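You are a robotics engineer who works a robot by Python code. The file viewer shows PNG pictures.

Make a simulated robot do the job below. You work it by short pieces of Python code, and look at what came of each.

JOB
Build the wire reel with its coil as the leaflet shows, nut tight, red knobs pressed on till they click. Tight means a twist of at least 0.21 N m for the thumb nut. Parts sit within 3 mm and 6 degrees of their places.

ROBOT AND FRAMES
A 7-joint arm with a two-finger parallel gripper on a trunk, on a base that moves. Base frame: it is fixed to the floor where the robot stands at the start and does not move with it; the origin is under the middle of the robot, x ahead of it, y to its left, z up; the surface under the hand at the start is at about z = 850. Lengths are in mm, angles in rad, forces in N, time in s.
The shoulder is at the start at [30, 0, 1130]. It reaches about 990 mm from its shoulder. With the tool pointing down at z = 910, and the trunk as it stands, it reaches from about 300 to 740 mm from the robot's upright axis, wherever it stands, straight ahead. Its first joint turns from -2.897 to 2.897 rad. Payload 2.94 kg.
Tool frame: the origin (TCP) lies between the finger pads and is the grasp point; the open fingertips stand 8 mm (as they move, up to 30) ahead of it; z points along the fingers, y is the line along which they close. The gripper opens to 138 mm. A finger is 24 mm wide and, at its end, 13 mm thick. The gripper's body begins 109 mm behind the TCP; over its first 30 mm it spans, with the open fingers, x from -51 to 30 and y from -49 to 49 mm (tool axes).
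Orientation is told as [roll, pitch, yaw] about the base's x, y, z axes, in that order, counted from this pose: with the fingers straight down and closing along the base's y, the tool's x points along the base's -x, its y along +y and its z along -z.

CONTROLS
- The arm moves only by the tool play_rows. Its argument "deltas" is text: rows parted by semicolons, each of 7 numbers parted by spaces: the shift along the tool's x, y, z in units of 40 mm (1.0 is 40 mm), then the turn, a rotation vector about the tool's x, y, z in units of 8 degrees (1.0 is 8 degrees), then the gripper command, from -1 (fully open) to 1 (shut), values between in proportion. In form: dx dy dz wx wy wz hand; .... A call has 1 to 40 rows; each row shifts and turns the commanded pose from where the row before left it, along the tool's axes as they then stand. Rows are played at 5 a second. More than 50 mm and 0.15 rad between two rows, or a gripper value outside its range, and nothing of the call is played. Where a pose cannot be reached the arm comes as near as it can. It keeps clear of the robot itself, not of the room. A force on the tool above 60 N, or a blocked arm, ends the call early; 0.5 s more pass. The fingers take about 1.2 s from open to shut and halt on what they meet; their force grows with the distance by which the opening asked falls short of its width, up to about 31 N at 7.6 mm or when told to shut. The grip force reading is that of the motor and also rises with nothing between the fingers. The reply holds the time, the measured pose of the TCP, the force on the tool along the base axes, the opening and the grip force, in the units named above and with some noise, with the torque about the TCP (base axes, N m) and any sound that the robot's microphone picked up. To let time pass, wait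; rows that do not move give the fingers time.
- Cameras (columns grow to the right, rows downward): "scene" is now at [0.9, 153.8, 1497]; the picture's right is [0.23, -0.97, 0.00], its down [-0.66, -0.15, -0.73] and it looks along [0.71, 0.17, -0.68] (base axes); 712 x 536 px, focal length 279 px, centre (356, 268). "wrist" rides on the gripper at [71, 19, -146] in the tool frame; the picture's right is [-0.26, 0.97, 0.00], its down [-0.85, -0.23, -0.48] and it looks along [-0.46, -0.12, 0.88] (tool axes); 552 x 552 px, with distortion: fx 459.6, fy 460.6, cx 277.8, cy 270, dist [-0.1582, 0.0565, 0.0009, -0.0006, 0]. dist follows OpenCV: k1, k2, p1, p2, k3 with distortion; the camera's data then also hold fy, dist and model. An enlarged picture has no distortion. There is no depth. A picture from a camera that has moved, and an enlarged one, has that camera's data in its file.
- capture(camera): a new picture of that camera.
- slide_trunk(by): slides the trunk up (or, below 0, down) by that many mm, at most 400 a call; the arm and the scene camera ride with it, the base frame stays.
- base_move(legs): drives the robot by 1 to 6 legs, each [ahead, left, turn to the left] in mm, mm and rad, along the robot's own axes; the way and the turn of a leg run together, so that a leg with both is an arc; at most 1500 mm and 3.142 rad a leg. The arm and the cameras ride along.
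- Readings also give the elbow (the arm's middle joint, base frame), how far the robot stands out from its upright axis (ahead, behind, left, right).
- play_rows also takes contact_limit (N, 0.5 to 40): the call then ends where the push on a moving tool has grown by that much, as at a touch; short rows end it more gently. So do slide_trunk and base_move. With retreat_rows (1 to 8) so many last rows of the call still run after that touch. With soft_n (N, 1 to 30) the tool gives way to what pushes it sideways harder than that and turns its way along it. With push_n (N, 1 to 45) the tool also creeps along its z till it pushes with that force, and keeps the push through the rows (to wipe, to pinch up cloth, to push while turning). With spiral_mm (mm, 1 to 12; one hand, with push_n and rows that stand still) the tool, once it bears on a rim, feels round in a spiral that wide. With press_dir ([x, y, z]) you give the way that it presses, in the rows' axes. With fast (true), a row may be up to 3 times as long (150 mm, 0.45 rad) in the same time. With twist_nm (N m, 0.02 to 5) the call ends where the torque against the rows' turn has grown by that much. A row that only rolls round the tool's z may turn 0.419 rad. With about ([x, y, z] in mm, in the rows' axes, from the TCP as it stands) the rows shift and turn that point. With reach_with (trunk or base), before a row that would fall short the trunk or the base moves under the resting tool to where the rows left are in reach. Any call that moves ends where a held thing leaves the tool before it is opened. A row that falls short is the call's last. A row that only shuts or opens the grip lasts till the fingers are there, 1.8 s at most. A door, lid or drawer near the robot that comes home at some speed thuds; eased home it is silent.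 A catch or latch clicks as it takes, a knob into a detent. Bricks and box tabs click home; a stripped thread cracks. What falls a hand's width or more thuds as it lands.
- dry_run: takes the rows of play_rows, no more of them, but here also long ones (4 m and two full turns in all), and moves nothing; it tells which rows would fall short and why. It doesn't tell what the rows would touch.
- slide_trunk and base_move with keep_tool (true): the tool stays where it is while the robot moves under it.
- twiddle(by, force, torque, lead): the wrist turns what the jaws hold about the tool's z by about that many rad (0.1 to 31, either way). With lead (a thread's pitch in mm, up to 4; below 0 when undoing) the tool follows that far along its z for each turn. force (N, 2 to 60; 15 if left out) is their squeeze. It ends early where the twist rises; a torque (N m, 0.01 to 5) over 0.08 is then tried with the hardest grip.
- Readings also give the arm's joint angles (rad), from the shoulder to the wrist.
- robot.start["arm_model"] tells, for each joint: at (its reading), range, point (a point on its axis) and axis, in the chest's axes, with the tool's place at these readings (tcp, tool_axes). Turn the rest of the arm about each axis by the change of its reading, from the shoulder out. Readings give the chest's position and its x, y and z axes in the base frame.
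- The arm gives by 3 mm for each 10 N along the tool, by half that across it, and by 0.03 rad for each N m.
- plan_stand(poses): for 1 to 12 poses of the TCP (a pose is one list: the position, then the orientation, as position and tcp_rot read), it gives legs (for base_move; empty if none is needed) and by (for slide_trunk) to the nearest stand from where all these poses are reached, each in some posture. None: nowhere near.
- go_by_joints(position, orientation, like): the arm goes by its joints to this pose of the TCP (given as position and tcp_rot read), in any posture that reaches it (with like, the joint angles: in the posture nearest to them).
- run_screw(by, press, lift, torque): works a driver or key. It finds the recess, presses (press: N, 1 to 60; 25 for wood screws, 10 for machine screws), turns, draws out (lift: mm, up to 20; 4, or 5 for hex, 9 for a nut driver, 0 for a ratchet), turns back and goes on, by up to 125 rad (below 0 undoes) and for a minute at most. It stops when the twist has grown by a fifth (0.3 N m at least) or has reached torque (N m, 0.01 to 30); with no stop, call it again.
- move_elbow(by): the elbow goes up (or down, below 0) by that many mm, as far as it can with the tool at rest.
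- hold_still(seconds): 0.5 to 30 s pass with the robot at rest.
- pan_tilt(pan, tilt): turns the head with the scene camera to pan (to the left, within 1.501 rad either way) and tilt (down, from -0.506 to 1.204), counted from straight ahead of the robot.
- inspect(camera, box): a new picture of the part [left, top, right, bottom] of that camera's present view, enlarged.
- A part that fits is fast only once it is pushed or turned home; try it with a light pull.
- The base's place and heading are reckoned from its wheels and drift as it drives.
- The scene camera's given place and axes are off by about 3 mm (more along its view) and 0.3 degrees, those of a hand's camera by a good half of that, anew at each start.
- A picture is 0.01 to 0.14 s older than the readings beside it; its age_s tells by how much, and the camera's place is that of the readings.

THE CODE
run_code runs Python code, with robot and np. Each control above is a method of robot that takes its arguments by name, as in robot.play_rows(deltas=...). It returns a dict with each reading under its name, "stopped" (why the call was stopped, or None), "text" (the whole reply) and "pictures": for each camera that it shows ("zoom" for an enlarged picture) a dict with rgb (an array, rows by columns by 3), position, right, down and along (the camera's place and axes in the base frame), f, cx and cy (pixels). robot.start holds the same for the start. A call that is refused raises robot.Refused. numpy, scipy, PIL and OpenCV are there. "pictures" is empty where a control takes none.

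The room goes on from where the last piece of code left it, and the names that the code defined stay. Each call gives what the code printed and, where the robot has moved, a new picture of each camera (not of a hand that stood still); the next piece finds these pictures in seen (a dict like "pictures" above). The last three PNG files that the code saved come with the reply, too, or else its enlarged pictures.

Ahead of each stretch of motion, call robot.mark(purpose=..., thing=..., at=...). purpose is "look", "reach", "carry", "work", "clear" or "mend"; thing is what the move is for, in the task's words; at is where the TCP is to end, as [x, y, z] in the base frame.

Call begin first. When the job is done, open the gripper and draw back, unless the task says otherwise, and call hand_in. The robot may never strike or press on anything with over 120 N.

Request:
begin()

```text
The code runs in /workdir/runs/start0.
clock: 0.0
position: [378.7, -210.9, 1125.4]
tcp_rot: [-0.001, 0.0, 0.0]
contact_force: [-0.2, 0.0, -0.1]
torque: [0.02, -0.01, 0.0]
finger_gap: 138.0
grasp_force: 0.0
joint angles: [0.469, 0.089, -0.079, 1.831, 0.007, 1.222, -0.55]
elbow: [86.2, -31.0, 1488.0]
trunk travel left (down, up): [-350.0, 104.0]
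robot x, y, heading: [1.9, -1.7, -0.004]
stands out: [429.0, 283.0, 283.0, 303.0]
chest position: [0.3, -0.2, 1129.8]
chest axes: [[1.0, 0.0, 0.0], [0.0, 1.0, 0.0], [0.0, 0.0, 1.0]]
head pan, tilt: [0.229, 0.747]
at 0 s; pictures: scene, wrist
```

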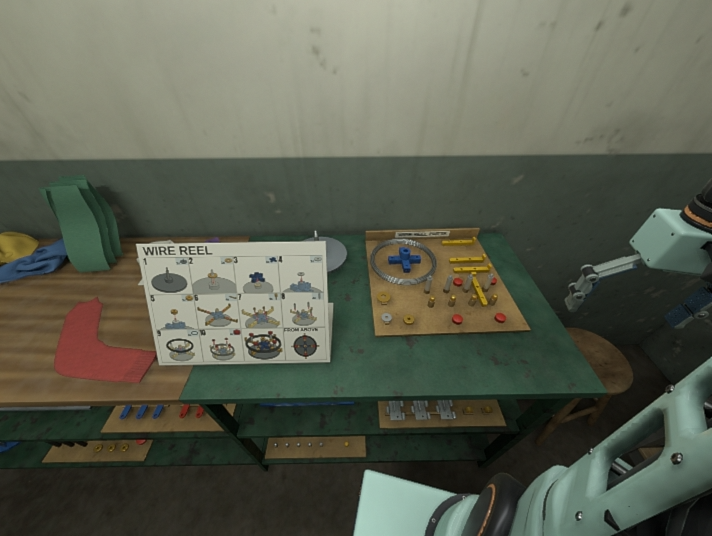

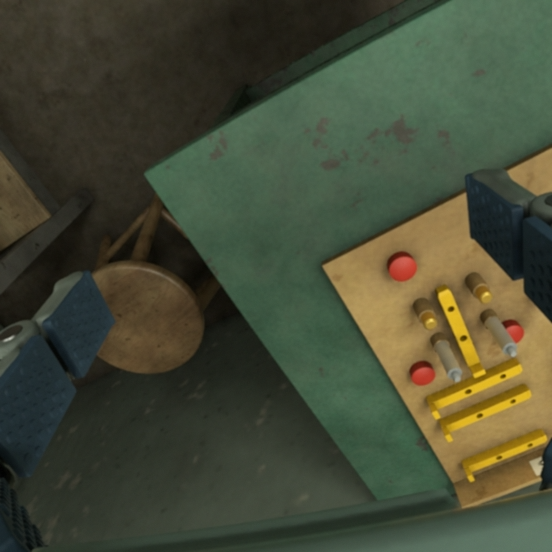

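```python
from PIL import Image
import json
print({k:v for k,v in robot.start.items() if k not in('pictures','text')})
for c,p in robot.start['pictures'].items():
    print(c,{k:v for k,v in p.items() if k!='rgb'})
r=robot.inspect(camera='scene',box=[130,235,340,375])
Image.fromarray(r['pictures']['zoom']['rgb']).save('leaf.png'); print(r['pictures']['zoom']['rgb'].shape, r['text'])
r=robot.inspect(camera='scene',box=[355,220,540,345])
Image.fromarray(r['pictures']['zoom']['rgb']).save('board.png')
```

```text
{'stopped': None, 'clock': 0.0, 'position': [378.7, -210.9, 1125.4], 'tcp_rot': [-0.001, 0.0, 0.0], 'contact_force': [-0.2, 0.0, -0.1], 'torque': [0.02, -0.01, 0.0], 'finger_gap': 138.0, 'grasp_force': 0.0, 'joint angles': [0.469, 0.089, -0.079, 1.831, 0.007, 1.222, -0.55], 'elbow': [86.2, -31.0, 1488.0], 'trunk travel left (down, up)': [-350.0, 104.0], 'robot x, y, heading': [1.9, -1.7, -0.004], 'stands out': [429.0, 283.0, 283.0, 303.0], 'chest position': [0.3, -0.2, 1129.8], 'chest axes': [[1.0, 0.0, 0.0], [0.0, 1.0, 0.0], [0.0, 0.0, 1.0]], 'head pan, tilt': [0.229, 0.747], 'arm_model': {'at': [0.46897, 0.08884, -0.07941, 1.8312, 0.0075, 1.22173, -0.55048], 'range': [[-2.86234, 2.86234], [-1.46608, 2.05949], [-2.56563, 2.56563], [0.03491, 2.56563], [-2.86234, 2.86234], [-2.00713, 2.00713], [-3.00197, 3.00197]], 'point': [[30.0, 0.0, -140.0], [30.0, 0.0, 0.0], [38.6, -4.3, 107.6], [87.6, -32.2, 355.6], [187.4, -93.2, 349.4], [378.0, -210.2, 268.0], [378.0, -210.2, 198.0]], 'axis': [[0.0, 0.0, -1.0], [0.452, 0.892, 0.0], [0.0791, -0.0401, 0.9961], [0.521, 0.8536, -0.007], [0.8009, -0.4916, -0.3419], [0.5231, 0.8522, 0.0], [0.0001, -0.0001, -1.0]], 'slides': [False, False, False, False, False, False, False], 'tcp': [378.0, -210.2, -4.0], 'tool_axes': [[-1.0, 0.0,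 -0.0001], [0.0, 1.0, -0.0001], [0.0001, -0.0001, -1.0]]}}
scene {'position': array([9.000e-01, 1.538e+02, 1.497e+03]), 'right': array([ 0.2263, -0.9741,  0.    ]), 'down': array([-0.6616, -0.1537, -0.734 ]), 'along': array([ 0.7149,  0.1661, -0.6792]), 'f': 279.0, 'cx': 356.0, 'cy': 268.0, 'age_s': 0.022}
wrist {'position': array([ 307.5, -192.4, 1272.2]), 'right': array([ 2.607e-01,  9.654e-01, -4.000e-04]), 'down': array([ 0.8492, -0.2292,  0.4757]), 'along': array([ 0.4591, -0.1243, -0.8797]), 'f': 459.6, 'cx': 277.8, 'cy': 270.0, 'fy': 460.6, 'dist': array([-0.1582,  0.0565,  0.0009, -0.0006,  0.    ]), 'model': 'radial', 'age_s': 0.029}
(536, 712, 3) 3.39 times; it has an f, cx and cy of its own
at 0 s; pictures: leaf.png, board.png
```

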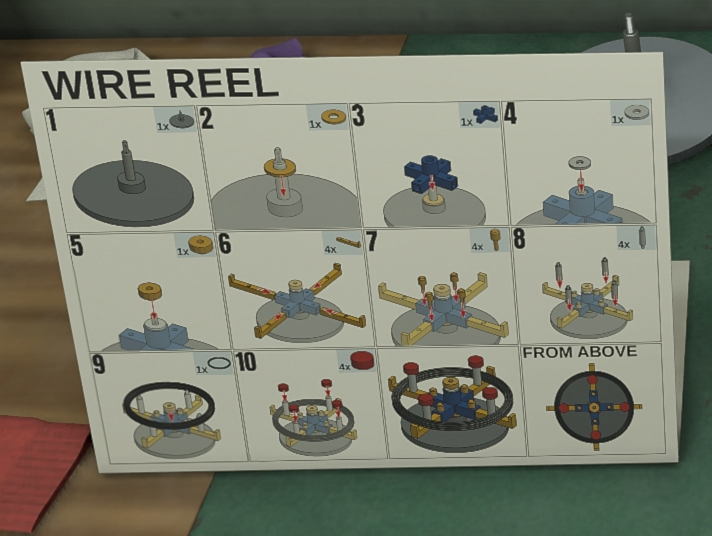

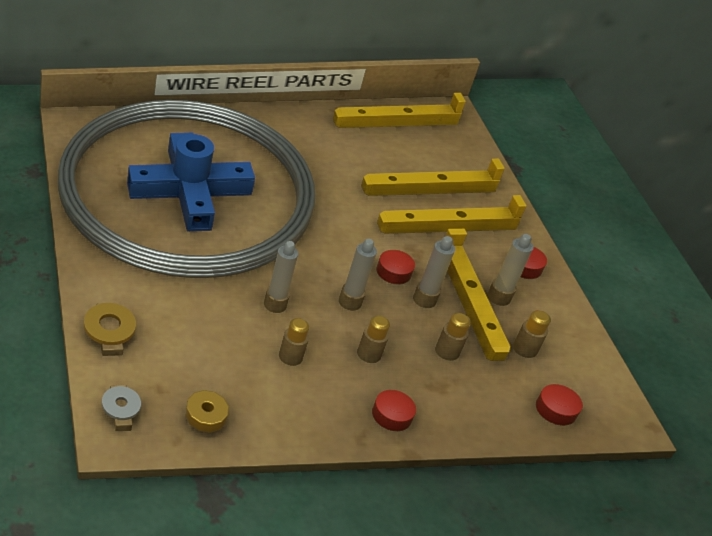

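```python
def Z(box,name,cam='scene',up=1):
    r=robot.inspect(camera=cam,box=[int(b) for b in box])
    p=r['pictures']['zoom']
    im=Image.fromarray(p['rgb'])
    if up!=1: im=im.resize((int(im.width*up),int(im.height*up)),Image.LANCZOS)
    if name: im.save(name)
    return p
Z([140,255,240,330],'a.png',up=1.5)
Z([228,255,332,333],'b.png',up=1.5)
Z([150,320,245,368],'c.png',up=1.5)
```

```text
at 0 s; pictures: a.png, b.png, c.png
```

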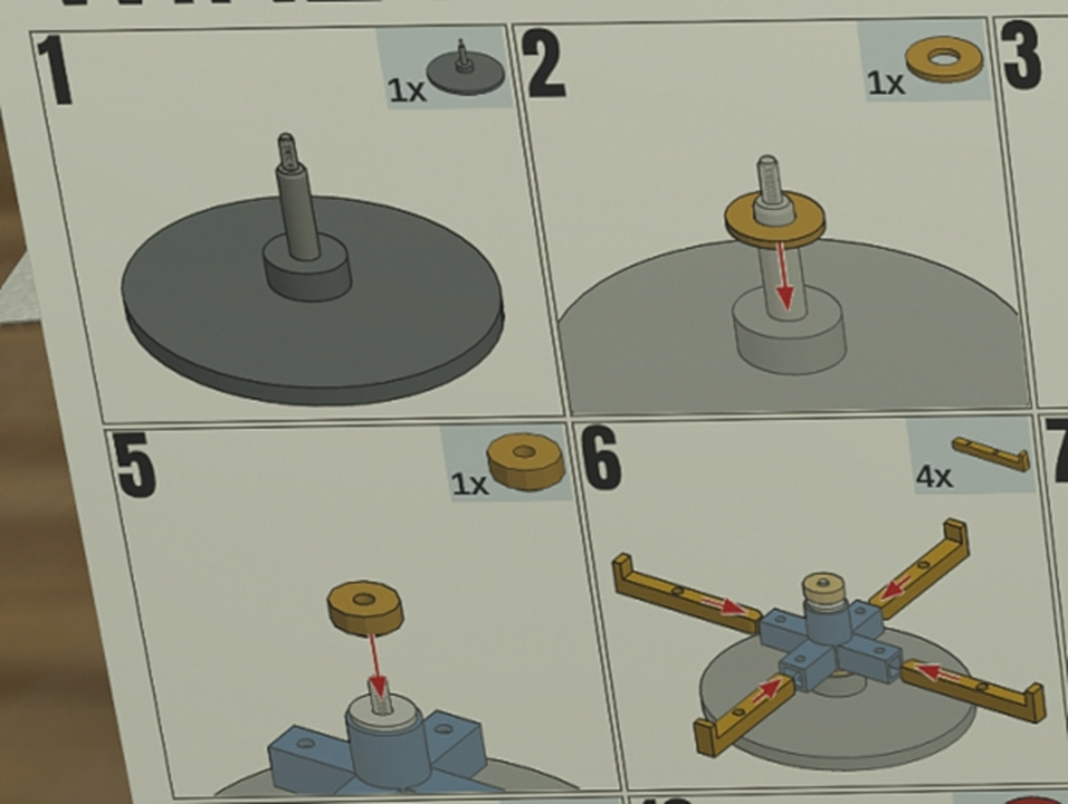

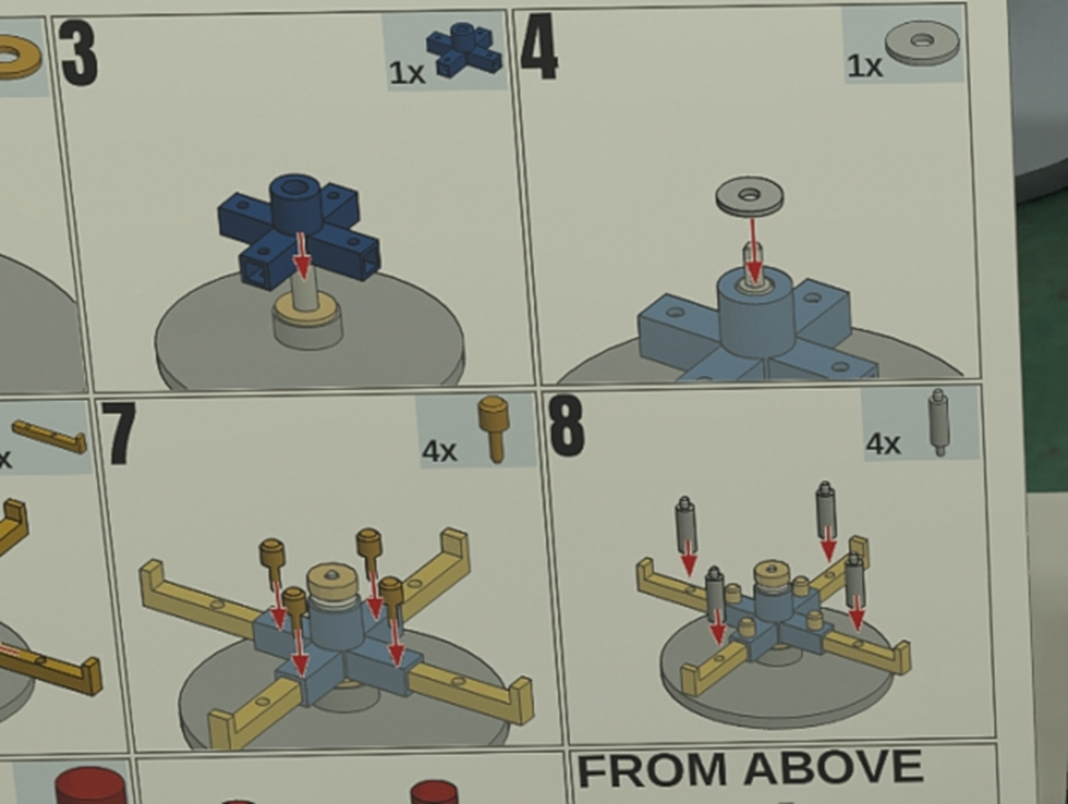

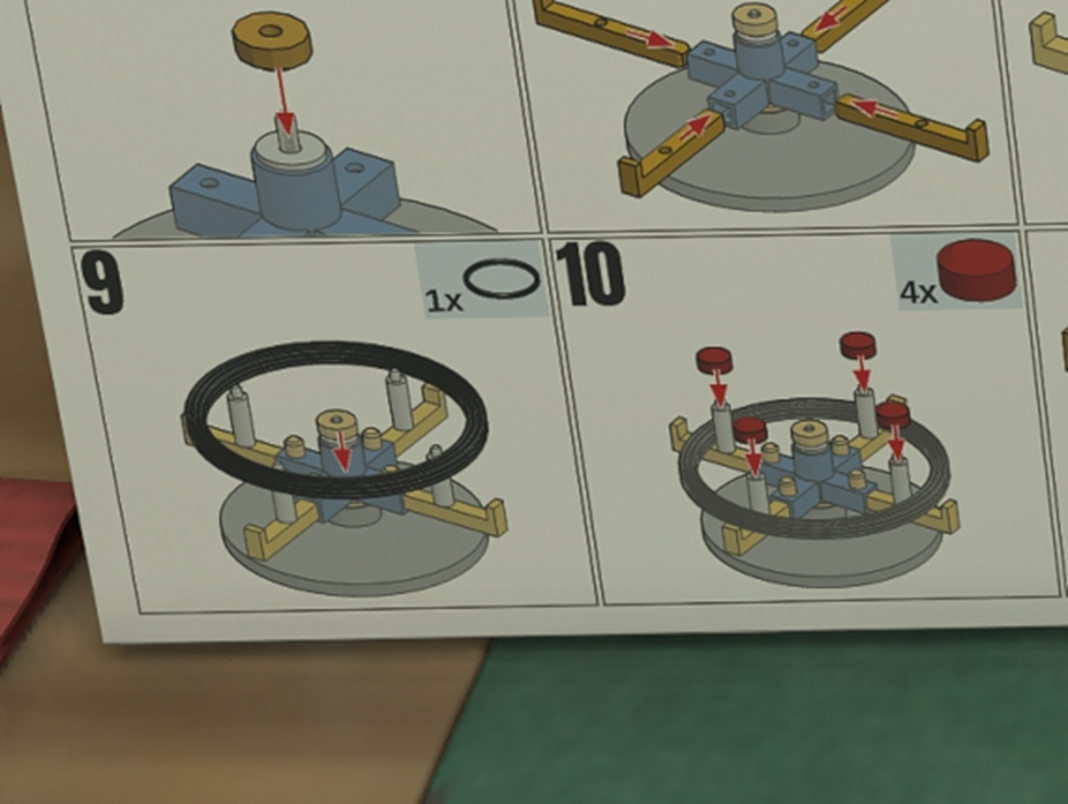

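```python
Z([238,322,332,368],'a.png',up=1.5)
Z([280,215,380,290],'b.png',up=1.5)
Z([190,288,290,335],'c.png',up=1.5)
```

```text
at 0 s; pictures: a.png, b.png, c.png
```

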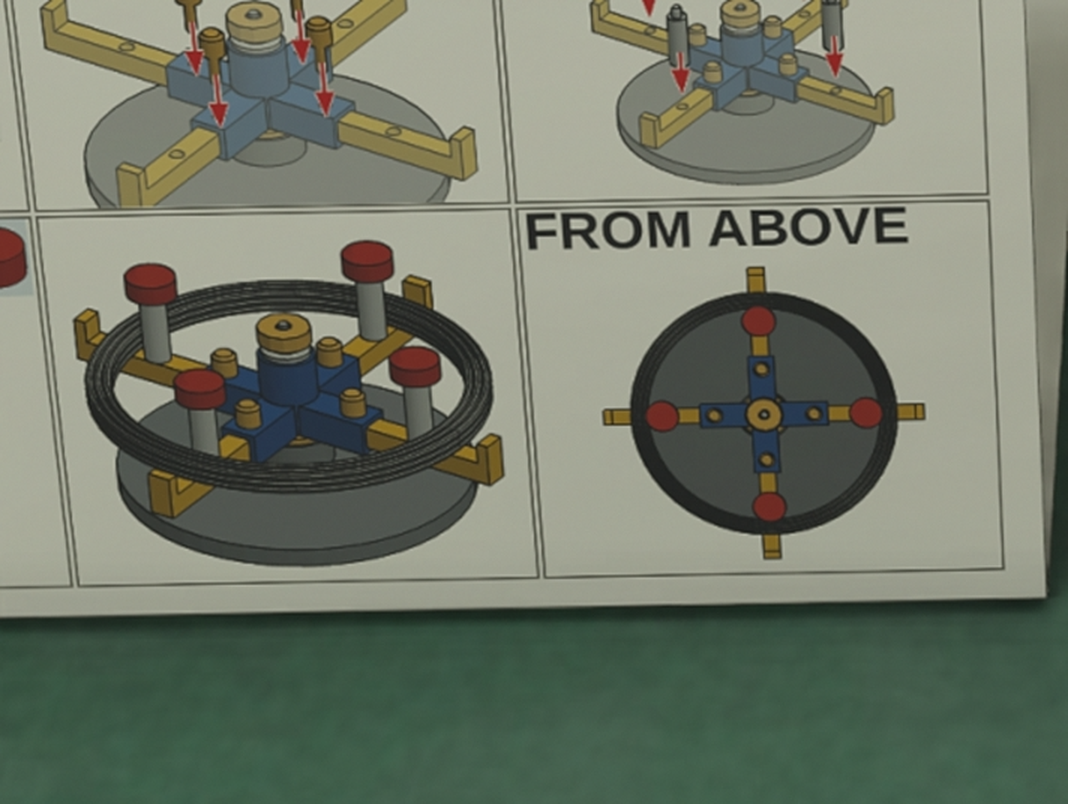

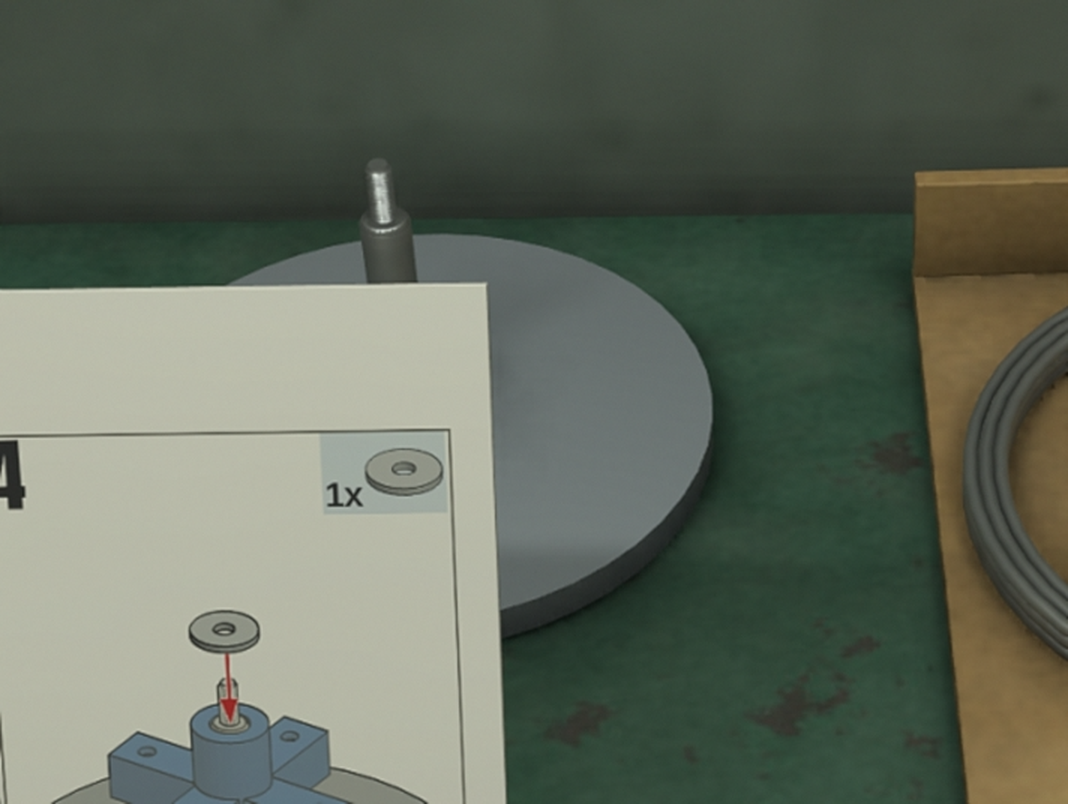

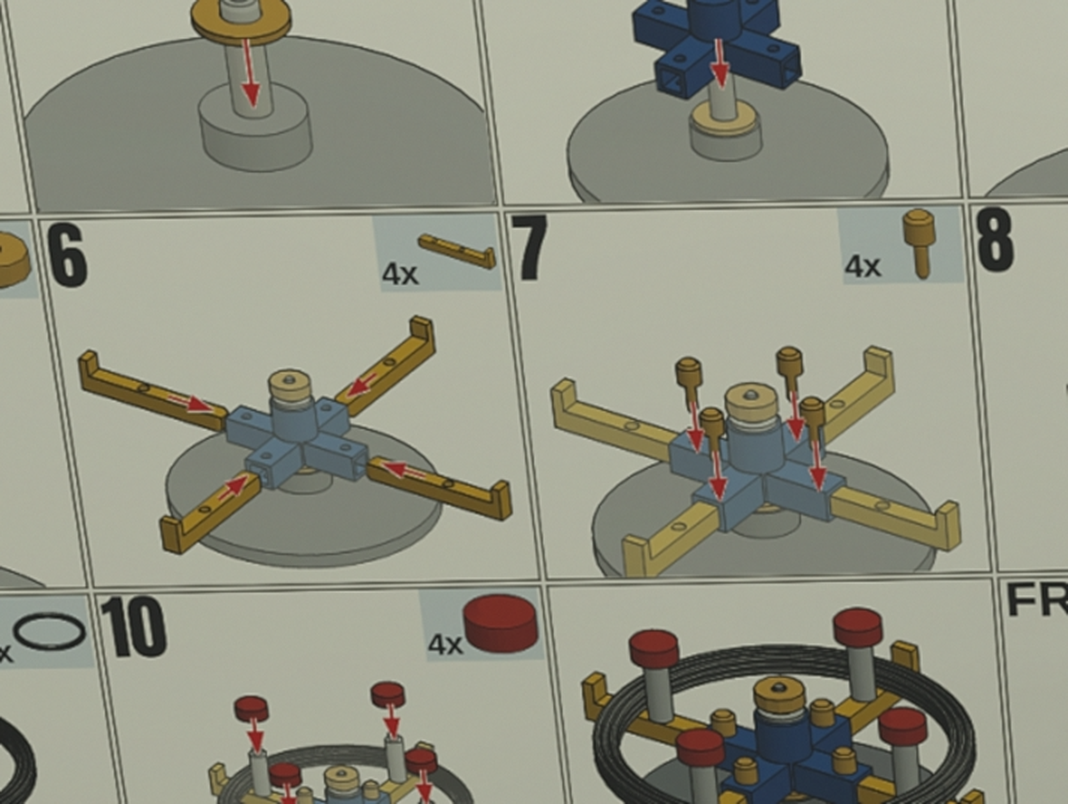

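```python
import cv2
from scipy.spatial.transform import Rotation as Rot
from scipy.optimize import least_squares
np.set_printoptions(precision=2,suppress=True,linewidth=150)
def ray(p,u,v):
    if 'dist' in p and p.get('dist') is not None:
        K=np.array([[p['f'],0,p['cx']],[0,p.get('fy',p['f']),p['cy']],[0,0,1.]])
        x,y=cv2.undistortPointsIter(np.array([[[u,v]]],float),K,np.array(p['dist'],float),None,None,(3,100,1e-9))[0,0]
    else:
        x=(u-p['cx'])/p['f'];y=(v-p['cy'])/p.get('fy',p['f'])
    d=np.array(p['along'])+x*np.array(p['right'])+y*np.array(p['down'])
    return np.array(p['position'],float),d/np.linalg.norm(d)
def atz(p,u,v,z):
    o,d=ray(p,u,v); return o+d*(z-o[2])/d[2]
def proj(p,X):
    X=np.atleast_2d(np.array(X,float))-np.array(p['position'])
    c=np.stack([X@p['right'],X@p['down'],X@p['along']],1)
    x=c[:,0]/c[:,2];y=c[:,1]/c[:,2]
    if p.get('dist') is not None:
        k1,k2,p1,p2,k3=p['dist'];r2=x*x+y*y;q=1+k1*r2+k2*r2*r2+k3*r2**3
        x,y=x*q+2*p1*x*y+p2*(r2+2*x*x),y*q+p1*(r2+2*y*y)+2*p2*x*y
    return np.stack([p['f']*x+p['cx'],p.get('fy',p['f'])*y+p['cy']],1).squeeze()
def tri(obs):
    A=np.zeros((3,3));b=np.zeros(3)
    for p,u,v in obs:
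        o,d=ray(p,u,v);M=np.eye(3)-np.outer(d,d);A+=M;b+=M@o
    X=np.linalg.solve(A,b)
    return X,[float(np.linalg.norm(np.cross(X-ray(p,u,v)[0],ray(p,u,v)[1]))) for p,u,v in obs]
S0=robot.start['pictures']['scene'];W0=robot.start['pictures']['wrist']
for n,(u,v) in dict(tblFL=(180,402),tblFR=(608,394),tblBR=(505,233),brdFL=(375,336),brdFR=(531,330),brdBL=(367,239),brdBR=(478,237),disc=(319,254),leafBL=(158,366),leafBR=(330,363),leafback=(333,303),hub=(405,261)).items():
    print(n,atz(S0,u,v,850))
print(tri([(S0,608,394),(W0,145,174)]))
print(tri([(S0,531,330),(W0,322,264)]))
print(tri([(S0,500,317),(W0,402,266)]))
p=Z([365,228,445,290],'a.png',up=1.5)
p=Z([425,232,515,310],'b.png',up=1.5)
p=Z([370,280,450,335],'c.png',up=1.5)
```

```text
tblFL [160.43 597.01 850.  ]
tblFR [ 398.13 -347.54  850.  ]
tblBR [1013.35 -215.19  850.  ]
brdFL [429.97 200.78 850.  ]
brdFR [ 546.13 -214.17  850.  ]
brdBL [851.46 307.98 850.  ]
brdBR [ 961.55 -109.02  850.  ]
disc [724.16 458.98 850.  ]
leafBL [223.17 708.54 850.  ]
leafBR [327.17 296.23 850.  ]
leafback [515.33 344.32 850.  ]
hub [756.06 152.7  850.  ]
(array([ 394.07, -344.49,  855.27]), [1.3073845362131842, 1.3073845362132375])
(array([ 525.89, -203.8 ,  869.54]), [3.324520021297456, 3.3245200212974453])
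(array([ 546.96, -126.81,  874.68]), [4.024131788759663, 4.024131788759704])
at 0 s; pictures: a.png, b.png, c.png
```

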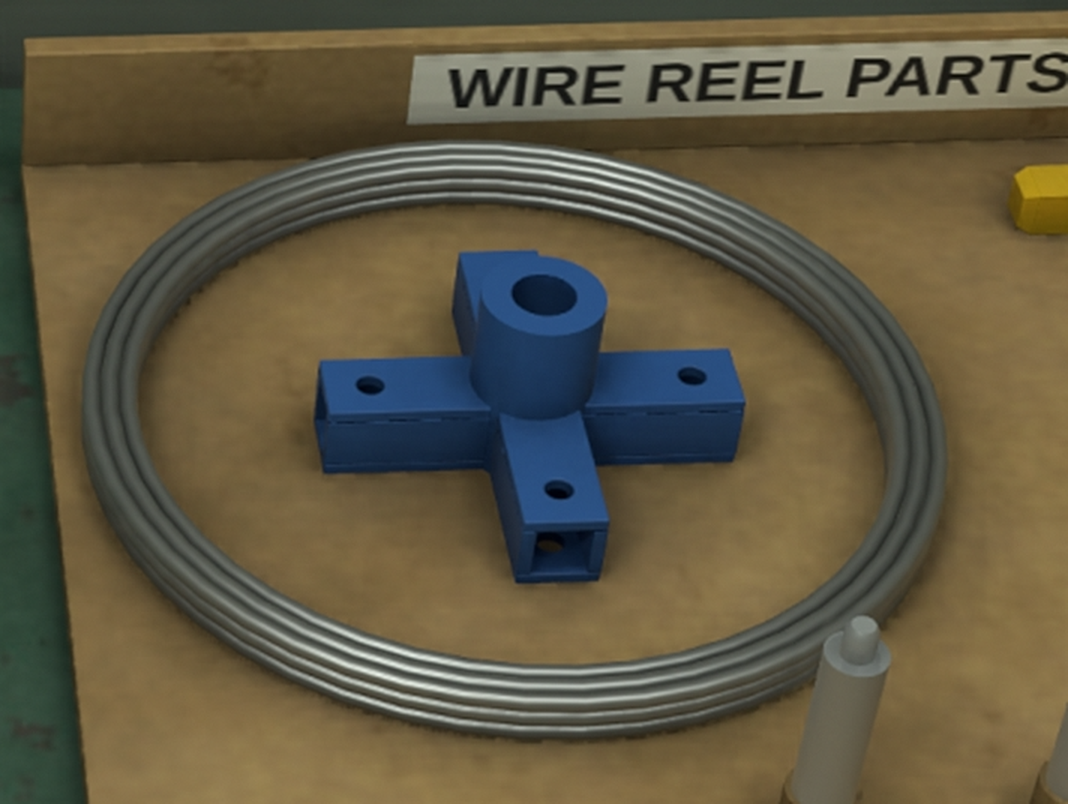

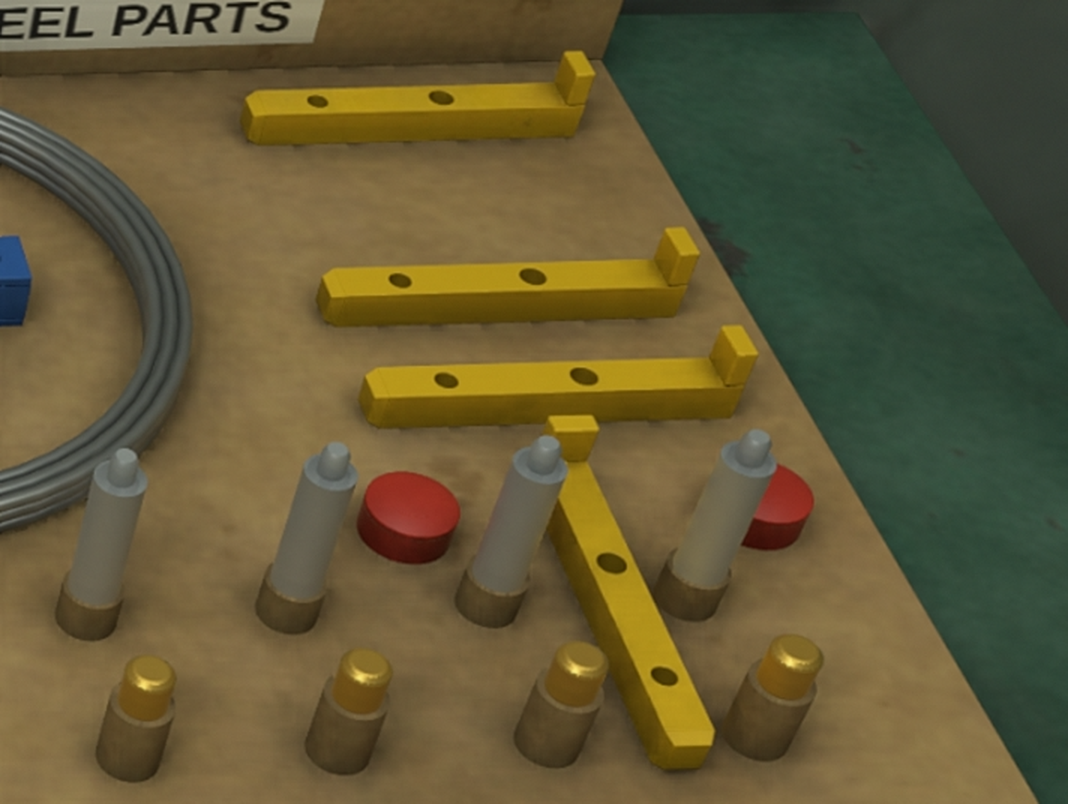

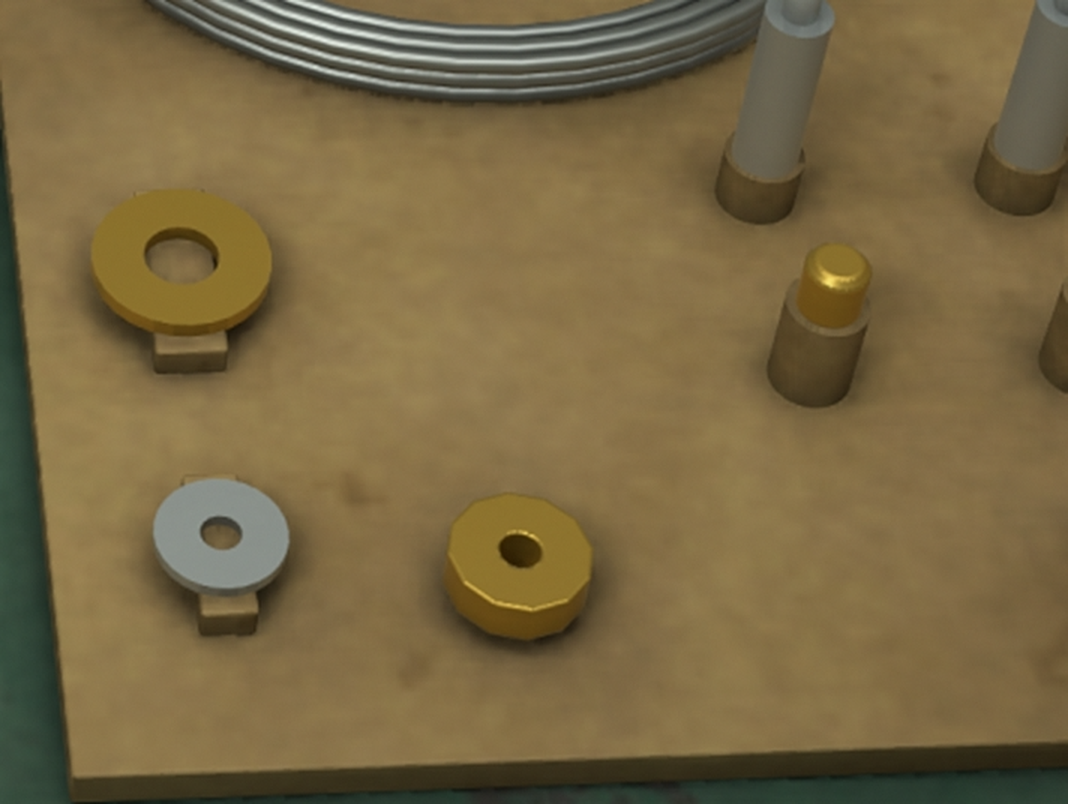

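```python
pz=Z([280,215,380,290],None)
top=[(230,287),(300,256),(360,240),(440,234),(520,243),(600,272),(660,313),(700,362),(712,410),(700,465),(660,522),(600,568),(550,592),(502,608)]
bot=[(502,638),(560,620),(620,588),(670,541),(700,495)]
def res(x):
    cx,cy,R,zt=x
    return [np.hypot(*(atz(pz,u/1.5,v/1.5,zt)[:2]-[cx,cy]))-R for u,v in top]+[np.hypot(*(atz(pz,u/1.5,v/1.5,852)[:2]-[cx,cy]))-R for u,v in bot]
s=least_squares(res,[700,450,100,862]);print(s.x,np.round(s.fun,1))
for nm,(u,v) in dict(tip=(377,163),sh=(386,222)).items():
    o,d=ray(pz,u/1.5,v/1.5); t=((s.x[:2]-o[:2])@d[:2])/(d[:2]@d[:2]); print(nm,o+t*d)
th=0.247;U=np.array([np.cos(th),np.sin(th),0]);V=np.array([-np.sin(th),np.cos(th),0])
def uv(X): X=np.array(X);return np.array([X[:2]@U[:2],X[:2]@V[:2]])
print(uv(s.x[:2]))
Z([150,370,400,520],'a.png',up=1.5)
Z([380,330,660,520],'b.png',up=1.5)
Z([290,225,380,375],'c.png',up=1.5)
print(robot.plan_stand(poses=[[s.x[0],s.x[1],980,0,0,0.25]]))
```

```text
[707.76 454.72  99.61 864.99] [-1.3  0.   1.3  1.2  0.4 -1.3 -1.6  0.   0.6  0.4  0.2  0.1 -0.1 -0.2 -0.6  0.3  0.6 -0.2  0.1]
tip [707.59 455.12 966.3 ]
sh [707.82 454.58 943.92]
[797.45 267.87]
{'stopped': None, 'text': 'legs: None\nby: None', 'legs': None, 'by': None, 'pictures': {}}
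at 0 s; pictures: scene, wrist, a.png, b.png, c.png
```

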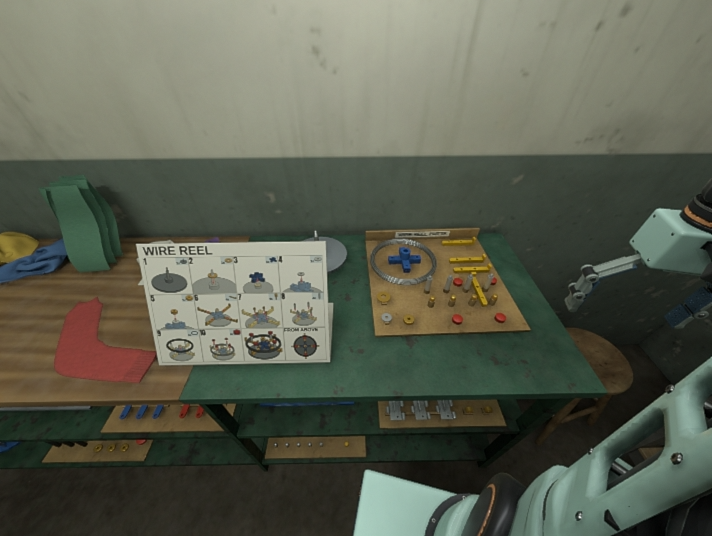

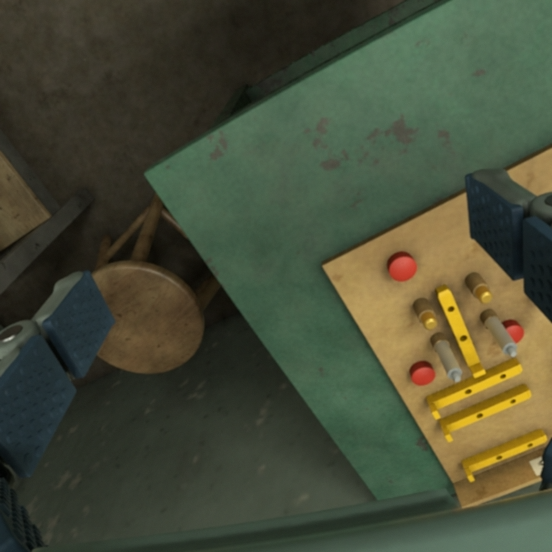

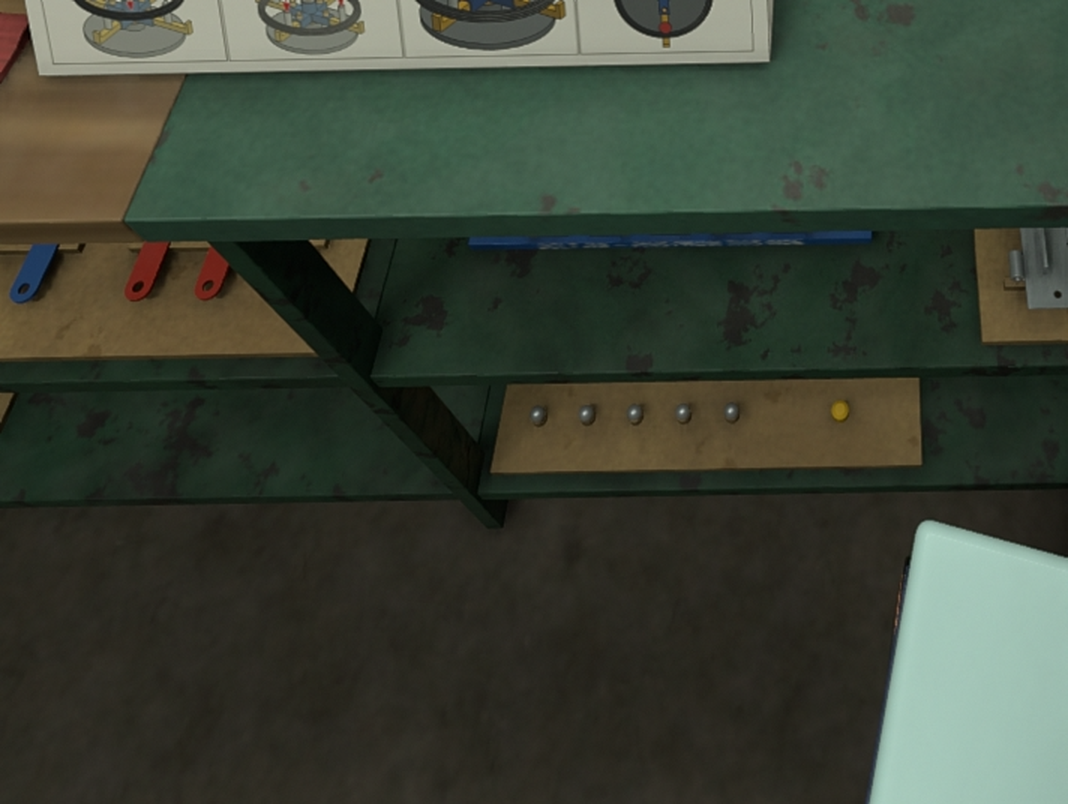

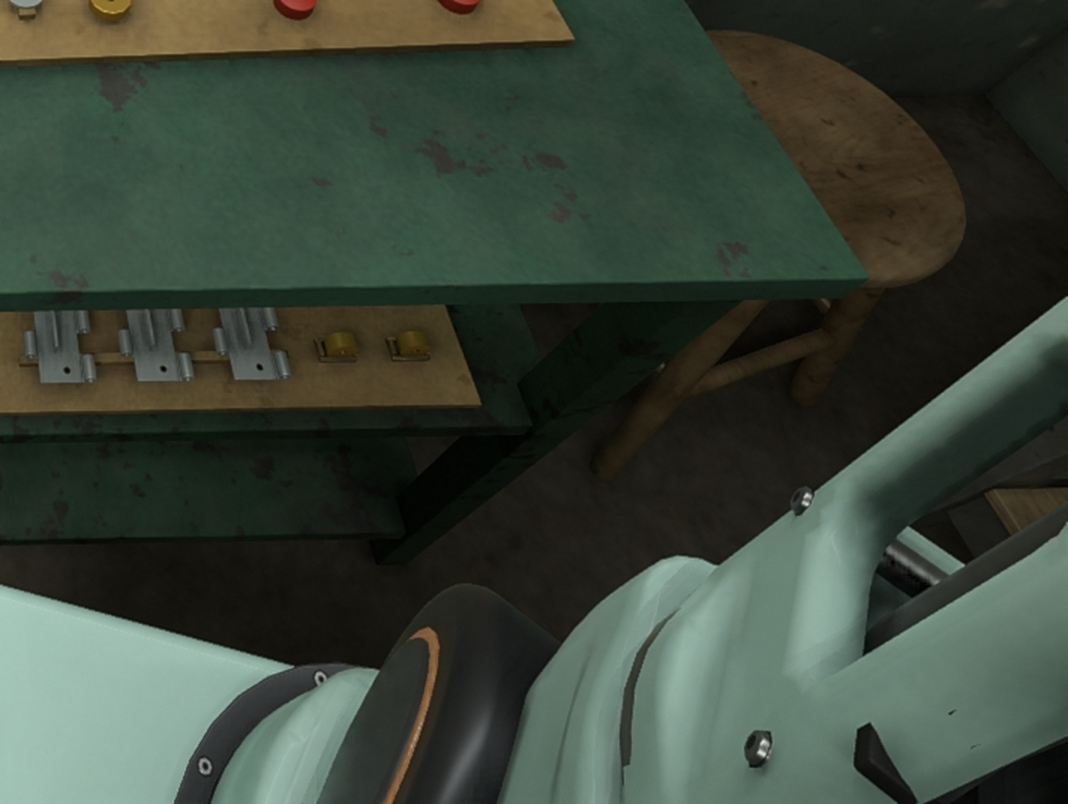

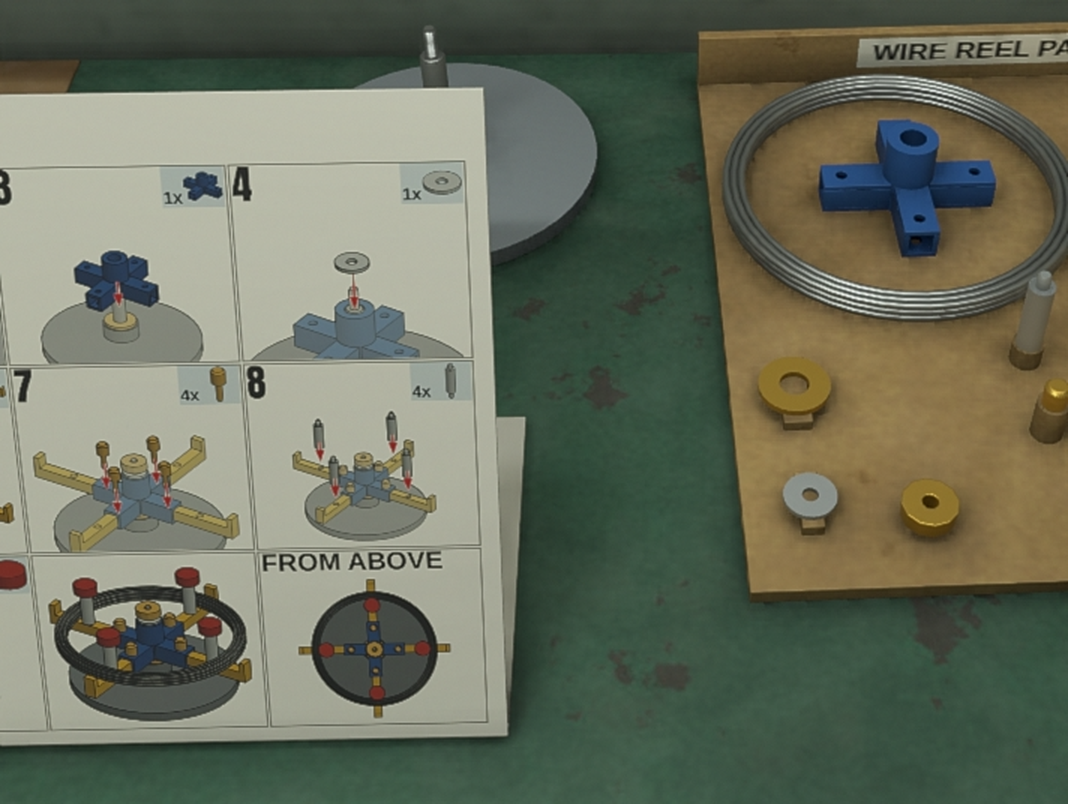

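```python
pa=Z([150,370,400,520],None);pb=Z([380,330,660,520],None);pc=Z([290,225,380,375],None)
def P(p,u,v,z): X=atz(p,u/1.5,v/1.5,z);return X,uv(X)
print('leg',P(pa,495,529,0),P(pb,388,566,0))
print('edge',P(pa,126,220,852),P(pa,1067,205,852),P(pb,869,280,852))
print('leaf',P(pc,508,737,852),P(pc,525,418,852),P(pa,40,75,852))
o,d=ray(pc,484/1.5,88/1.5); vv=P(pc,508,737,852)[1][1]; t=(vv-o@V)/(d@V); X=o+t*d; print('leaf top',X,uv(X))
print('wall',P(pc,600,57,852))
for u_,v_,z,pit in [(797,268,980,0),(797,268,940,0),(797,268,900,0),(797,268,980,-0.15),(797,268,980,-0.3),(797,268,980,0.3),(760,268,960,0),(720,268,960,0),(700,268,960,0),(860,-230,880,0),(860,-230,880,-0.4),(750,-30,890,0)]:
    X=u_*U+v_*V
    print(u_,v_,z,pit,robot.plan_stand(poses=[[X[0],X[1],z,0,pit,0.25]])['text'].replace('\n',' '))
```

```text
leg (array([196.79, 607.98,   0.  ]), array([339.46, 541.41])) (array([ 426.49, -321.83,    0.  ]), array([ 334.86, -416.34]))
edge (array([164.84, 600.73, 852.  ]), array([306.71, 542.19])) (array([285.09, 117.55, 852.  ]), array([305.18,  44.28])) (array([ 399.36, -346.5 ,  852.  ]), array([ 302.52, -433.63]))
leaf (array([327.58, 295.81, 852.  ]), array([389.96, 206.74])) (array([514.08, 342.8 , 852.  ]), array([582.29, 206.7 ])) (array([224.72, 704.74, 852.  ]), array([390.21, 628.41]))
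leaf top [ 465.83  330.67 1121.02] [532.54 206.74]
wall (array([852.88, 386.41, 852.  ]), array([921.47, 166.16]))
797 268 980 0 legs: None by: None
797 268 940 0 legs: None by: None
797 268 900 0 legs: None by: None
797 268 980 -0.15 legs: None by: None
797 268 980 -0.3 legs: [[-75.0, 375.0, 0.0]] by: 100.0
797 268 980 0.3 legs: None by: None
760 268 960 0 legs: None by: None
720 268 960 0 legs: None by: None
700 268 960 0 legs: [[-75.0, 375.0, 0.0]] by: 100.0
860 -230 880 0 legs: None by: None
860 -230 880 -0.4 legs: None by: None
750 -30 890 0 legs: None by: None
at 0 s; pictures: scene, wrist, 019_zoom.png, 020_zoom.png, 021_zoom.png
```

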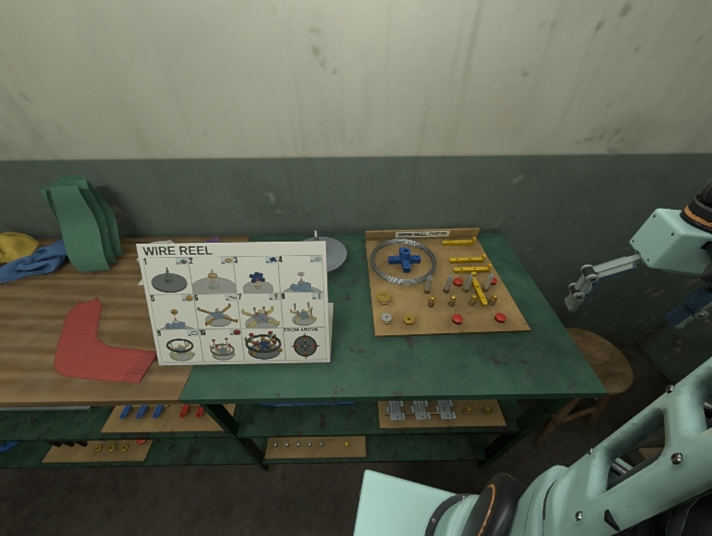

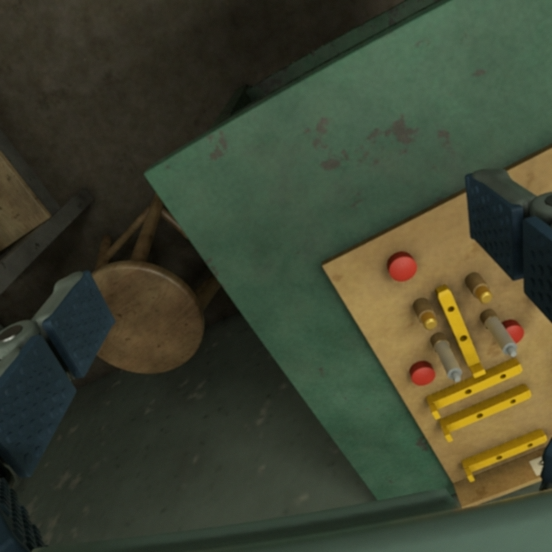

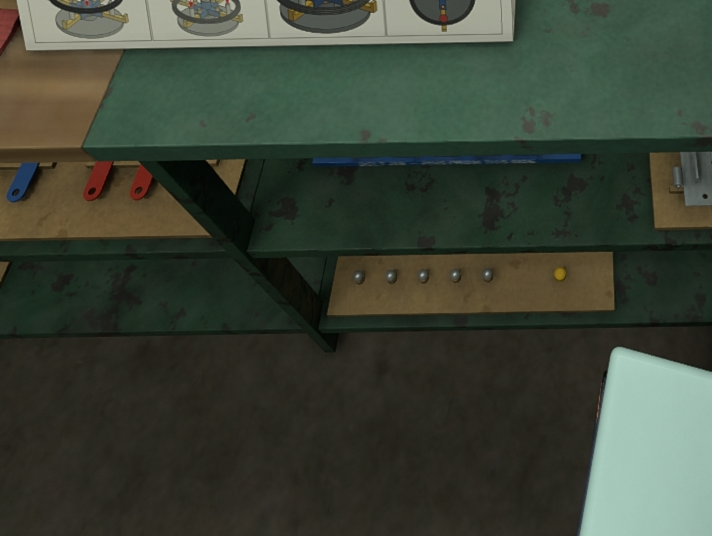

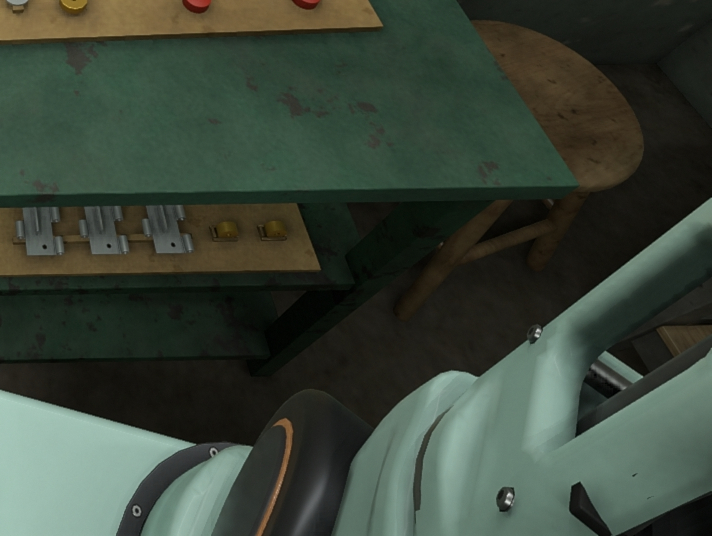

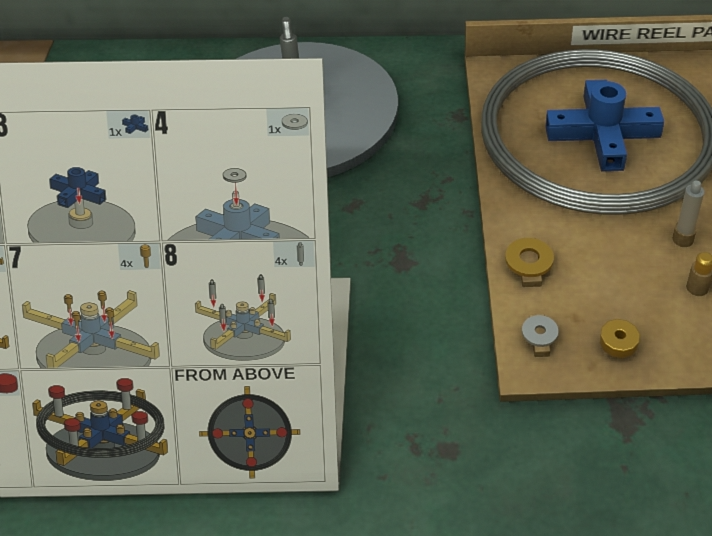

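```python
print('wall floor',P(pb,905,97,0),P(pb,985,92,0))
print(uv(atz(W0,120,385,0)),uv(atz(W0,230,322,0)))
pA=Z([365,228,445,290],None);pB=Z([425,232,515,310],None);pC=Z([370,280,450,335],None);pD=Z([440,290,535,340],'d.png',up=1.5)
zb=860
def Q(p,u,v,z): return uv(atz(p,u/1.5,v/1.5,z))
print('board FL top',Q(pC,73,778,zb),'bot',Q(pC,75,801,852),'BL',Q(pA,24,165,zb),'BR',Q(pB,603,62,zb))
print('hub bottoms',Q(pA,323,472,zb),Q(pA,735,460,zb),Q(pA,516,582,zb),Q(pA,599,580,zb))
print('coil',Q(pA,84,410,zb+9),Q(pA,946,460,zb+9),Q(pA,138,410,zb+9))
print('arm1',Q(pB,255,143,zb),Q(pB,573,136,zb))
print('arm2',Q(pB,332,325,zb),Q(pB,676,316,zb))
print('arm3',Q(pB,376,427,zb),Q(pB,734,416,zb))
print('arm4',Q(pB,660,770,zb),Q(pB,702,768,zb),Q(pB,572,422,zb+32))
print('posts',[Q(pB,u,v,zb) for u,v in[(88,615),(289,608),(490,602),(692,595)]])
print('pins',[Q(pB,u,v,zb) for u,v in[(130,752),(340,745),(551,738),(761,731)]])
print('knobs',Q(pB,410,505,zb+16),Q(pB,765,495,zb+16))
print('washers',Q(pC,182,256,zb+13),Q(pC,221,533,zb+13),'nut',Q(pC,521,550,zb+15))
```

```text
wall floor (array([ 1264.17, -1184.63,     0.  ]), array([  936.17, -1457.76])) (array([ 1303.42, -1313.44,     0.  ]), array([  942.73, -1592.26]))
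[  988.57 -1354.67] [ 945.45 -835.6 ]
board FL top [460.42  89.16] bot [460.32  88.38] BL [876.92  96.87] BR [ 885.98 -326.05]
hub bottoms [742.68  24.15] [745.36 -85.03] [700.05 -20.56] [700.39 -41.79]
coil [758.32  86.46] [ 734.35 -136.6 ] [758.05  72.2 ]
arm1 [ 840.47 -185.77] [ 842.36 -300.49]
arm2 [ 743.17 -187.26] [ 745.49 -302.99]
arm3 [ 694.33 -188.27] [ 697.24 -304.48]
arm4 [ 553.26 -229.77] [ 553.75 -241.94] [ 662.45 -231.5 ]
posts [array([615.36, -79.72]), array([ 617.05, -140.48]), array([ 618.35, -201.41]), array([ 620.04, -263.03])]
pins [array([562.62, -80.91]), array([ 564.06, -141.5 ]), array([ 565.51, -202.66]), array([ 566.97, -263.81])]
knobs [ 643.79 -180.62] [ 646.01 -289.66]
washers [586.43  56.72] [510.35  55.6 ] nut [503.37  -5.34]
at 0 s; pictures: d.png
```

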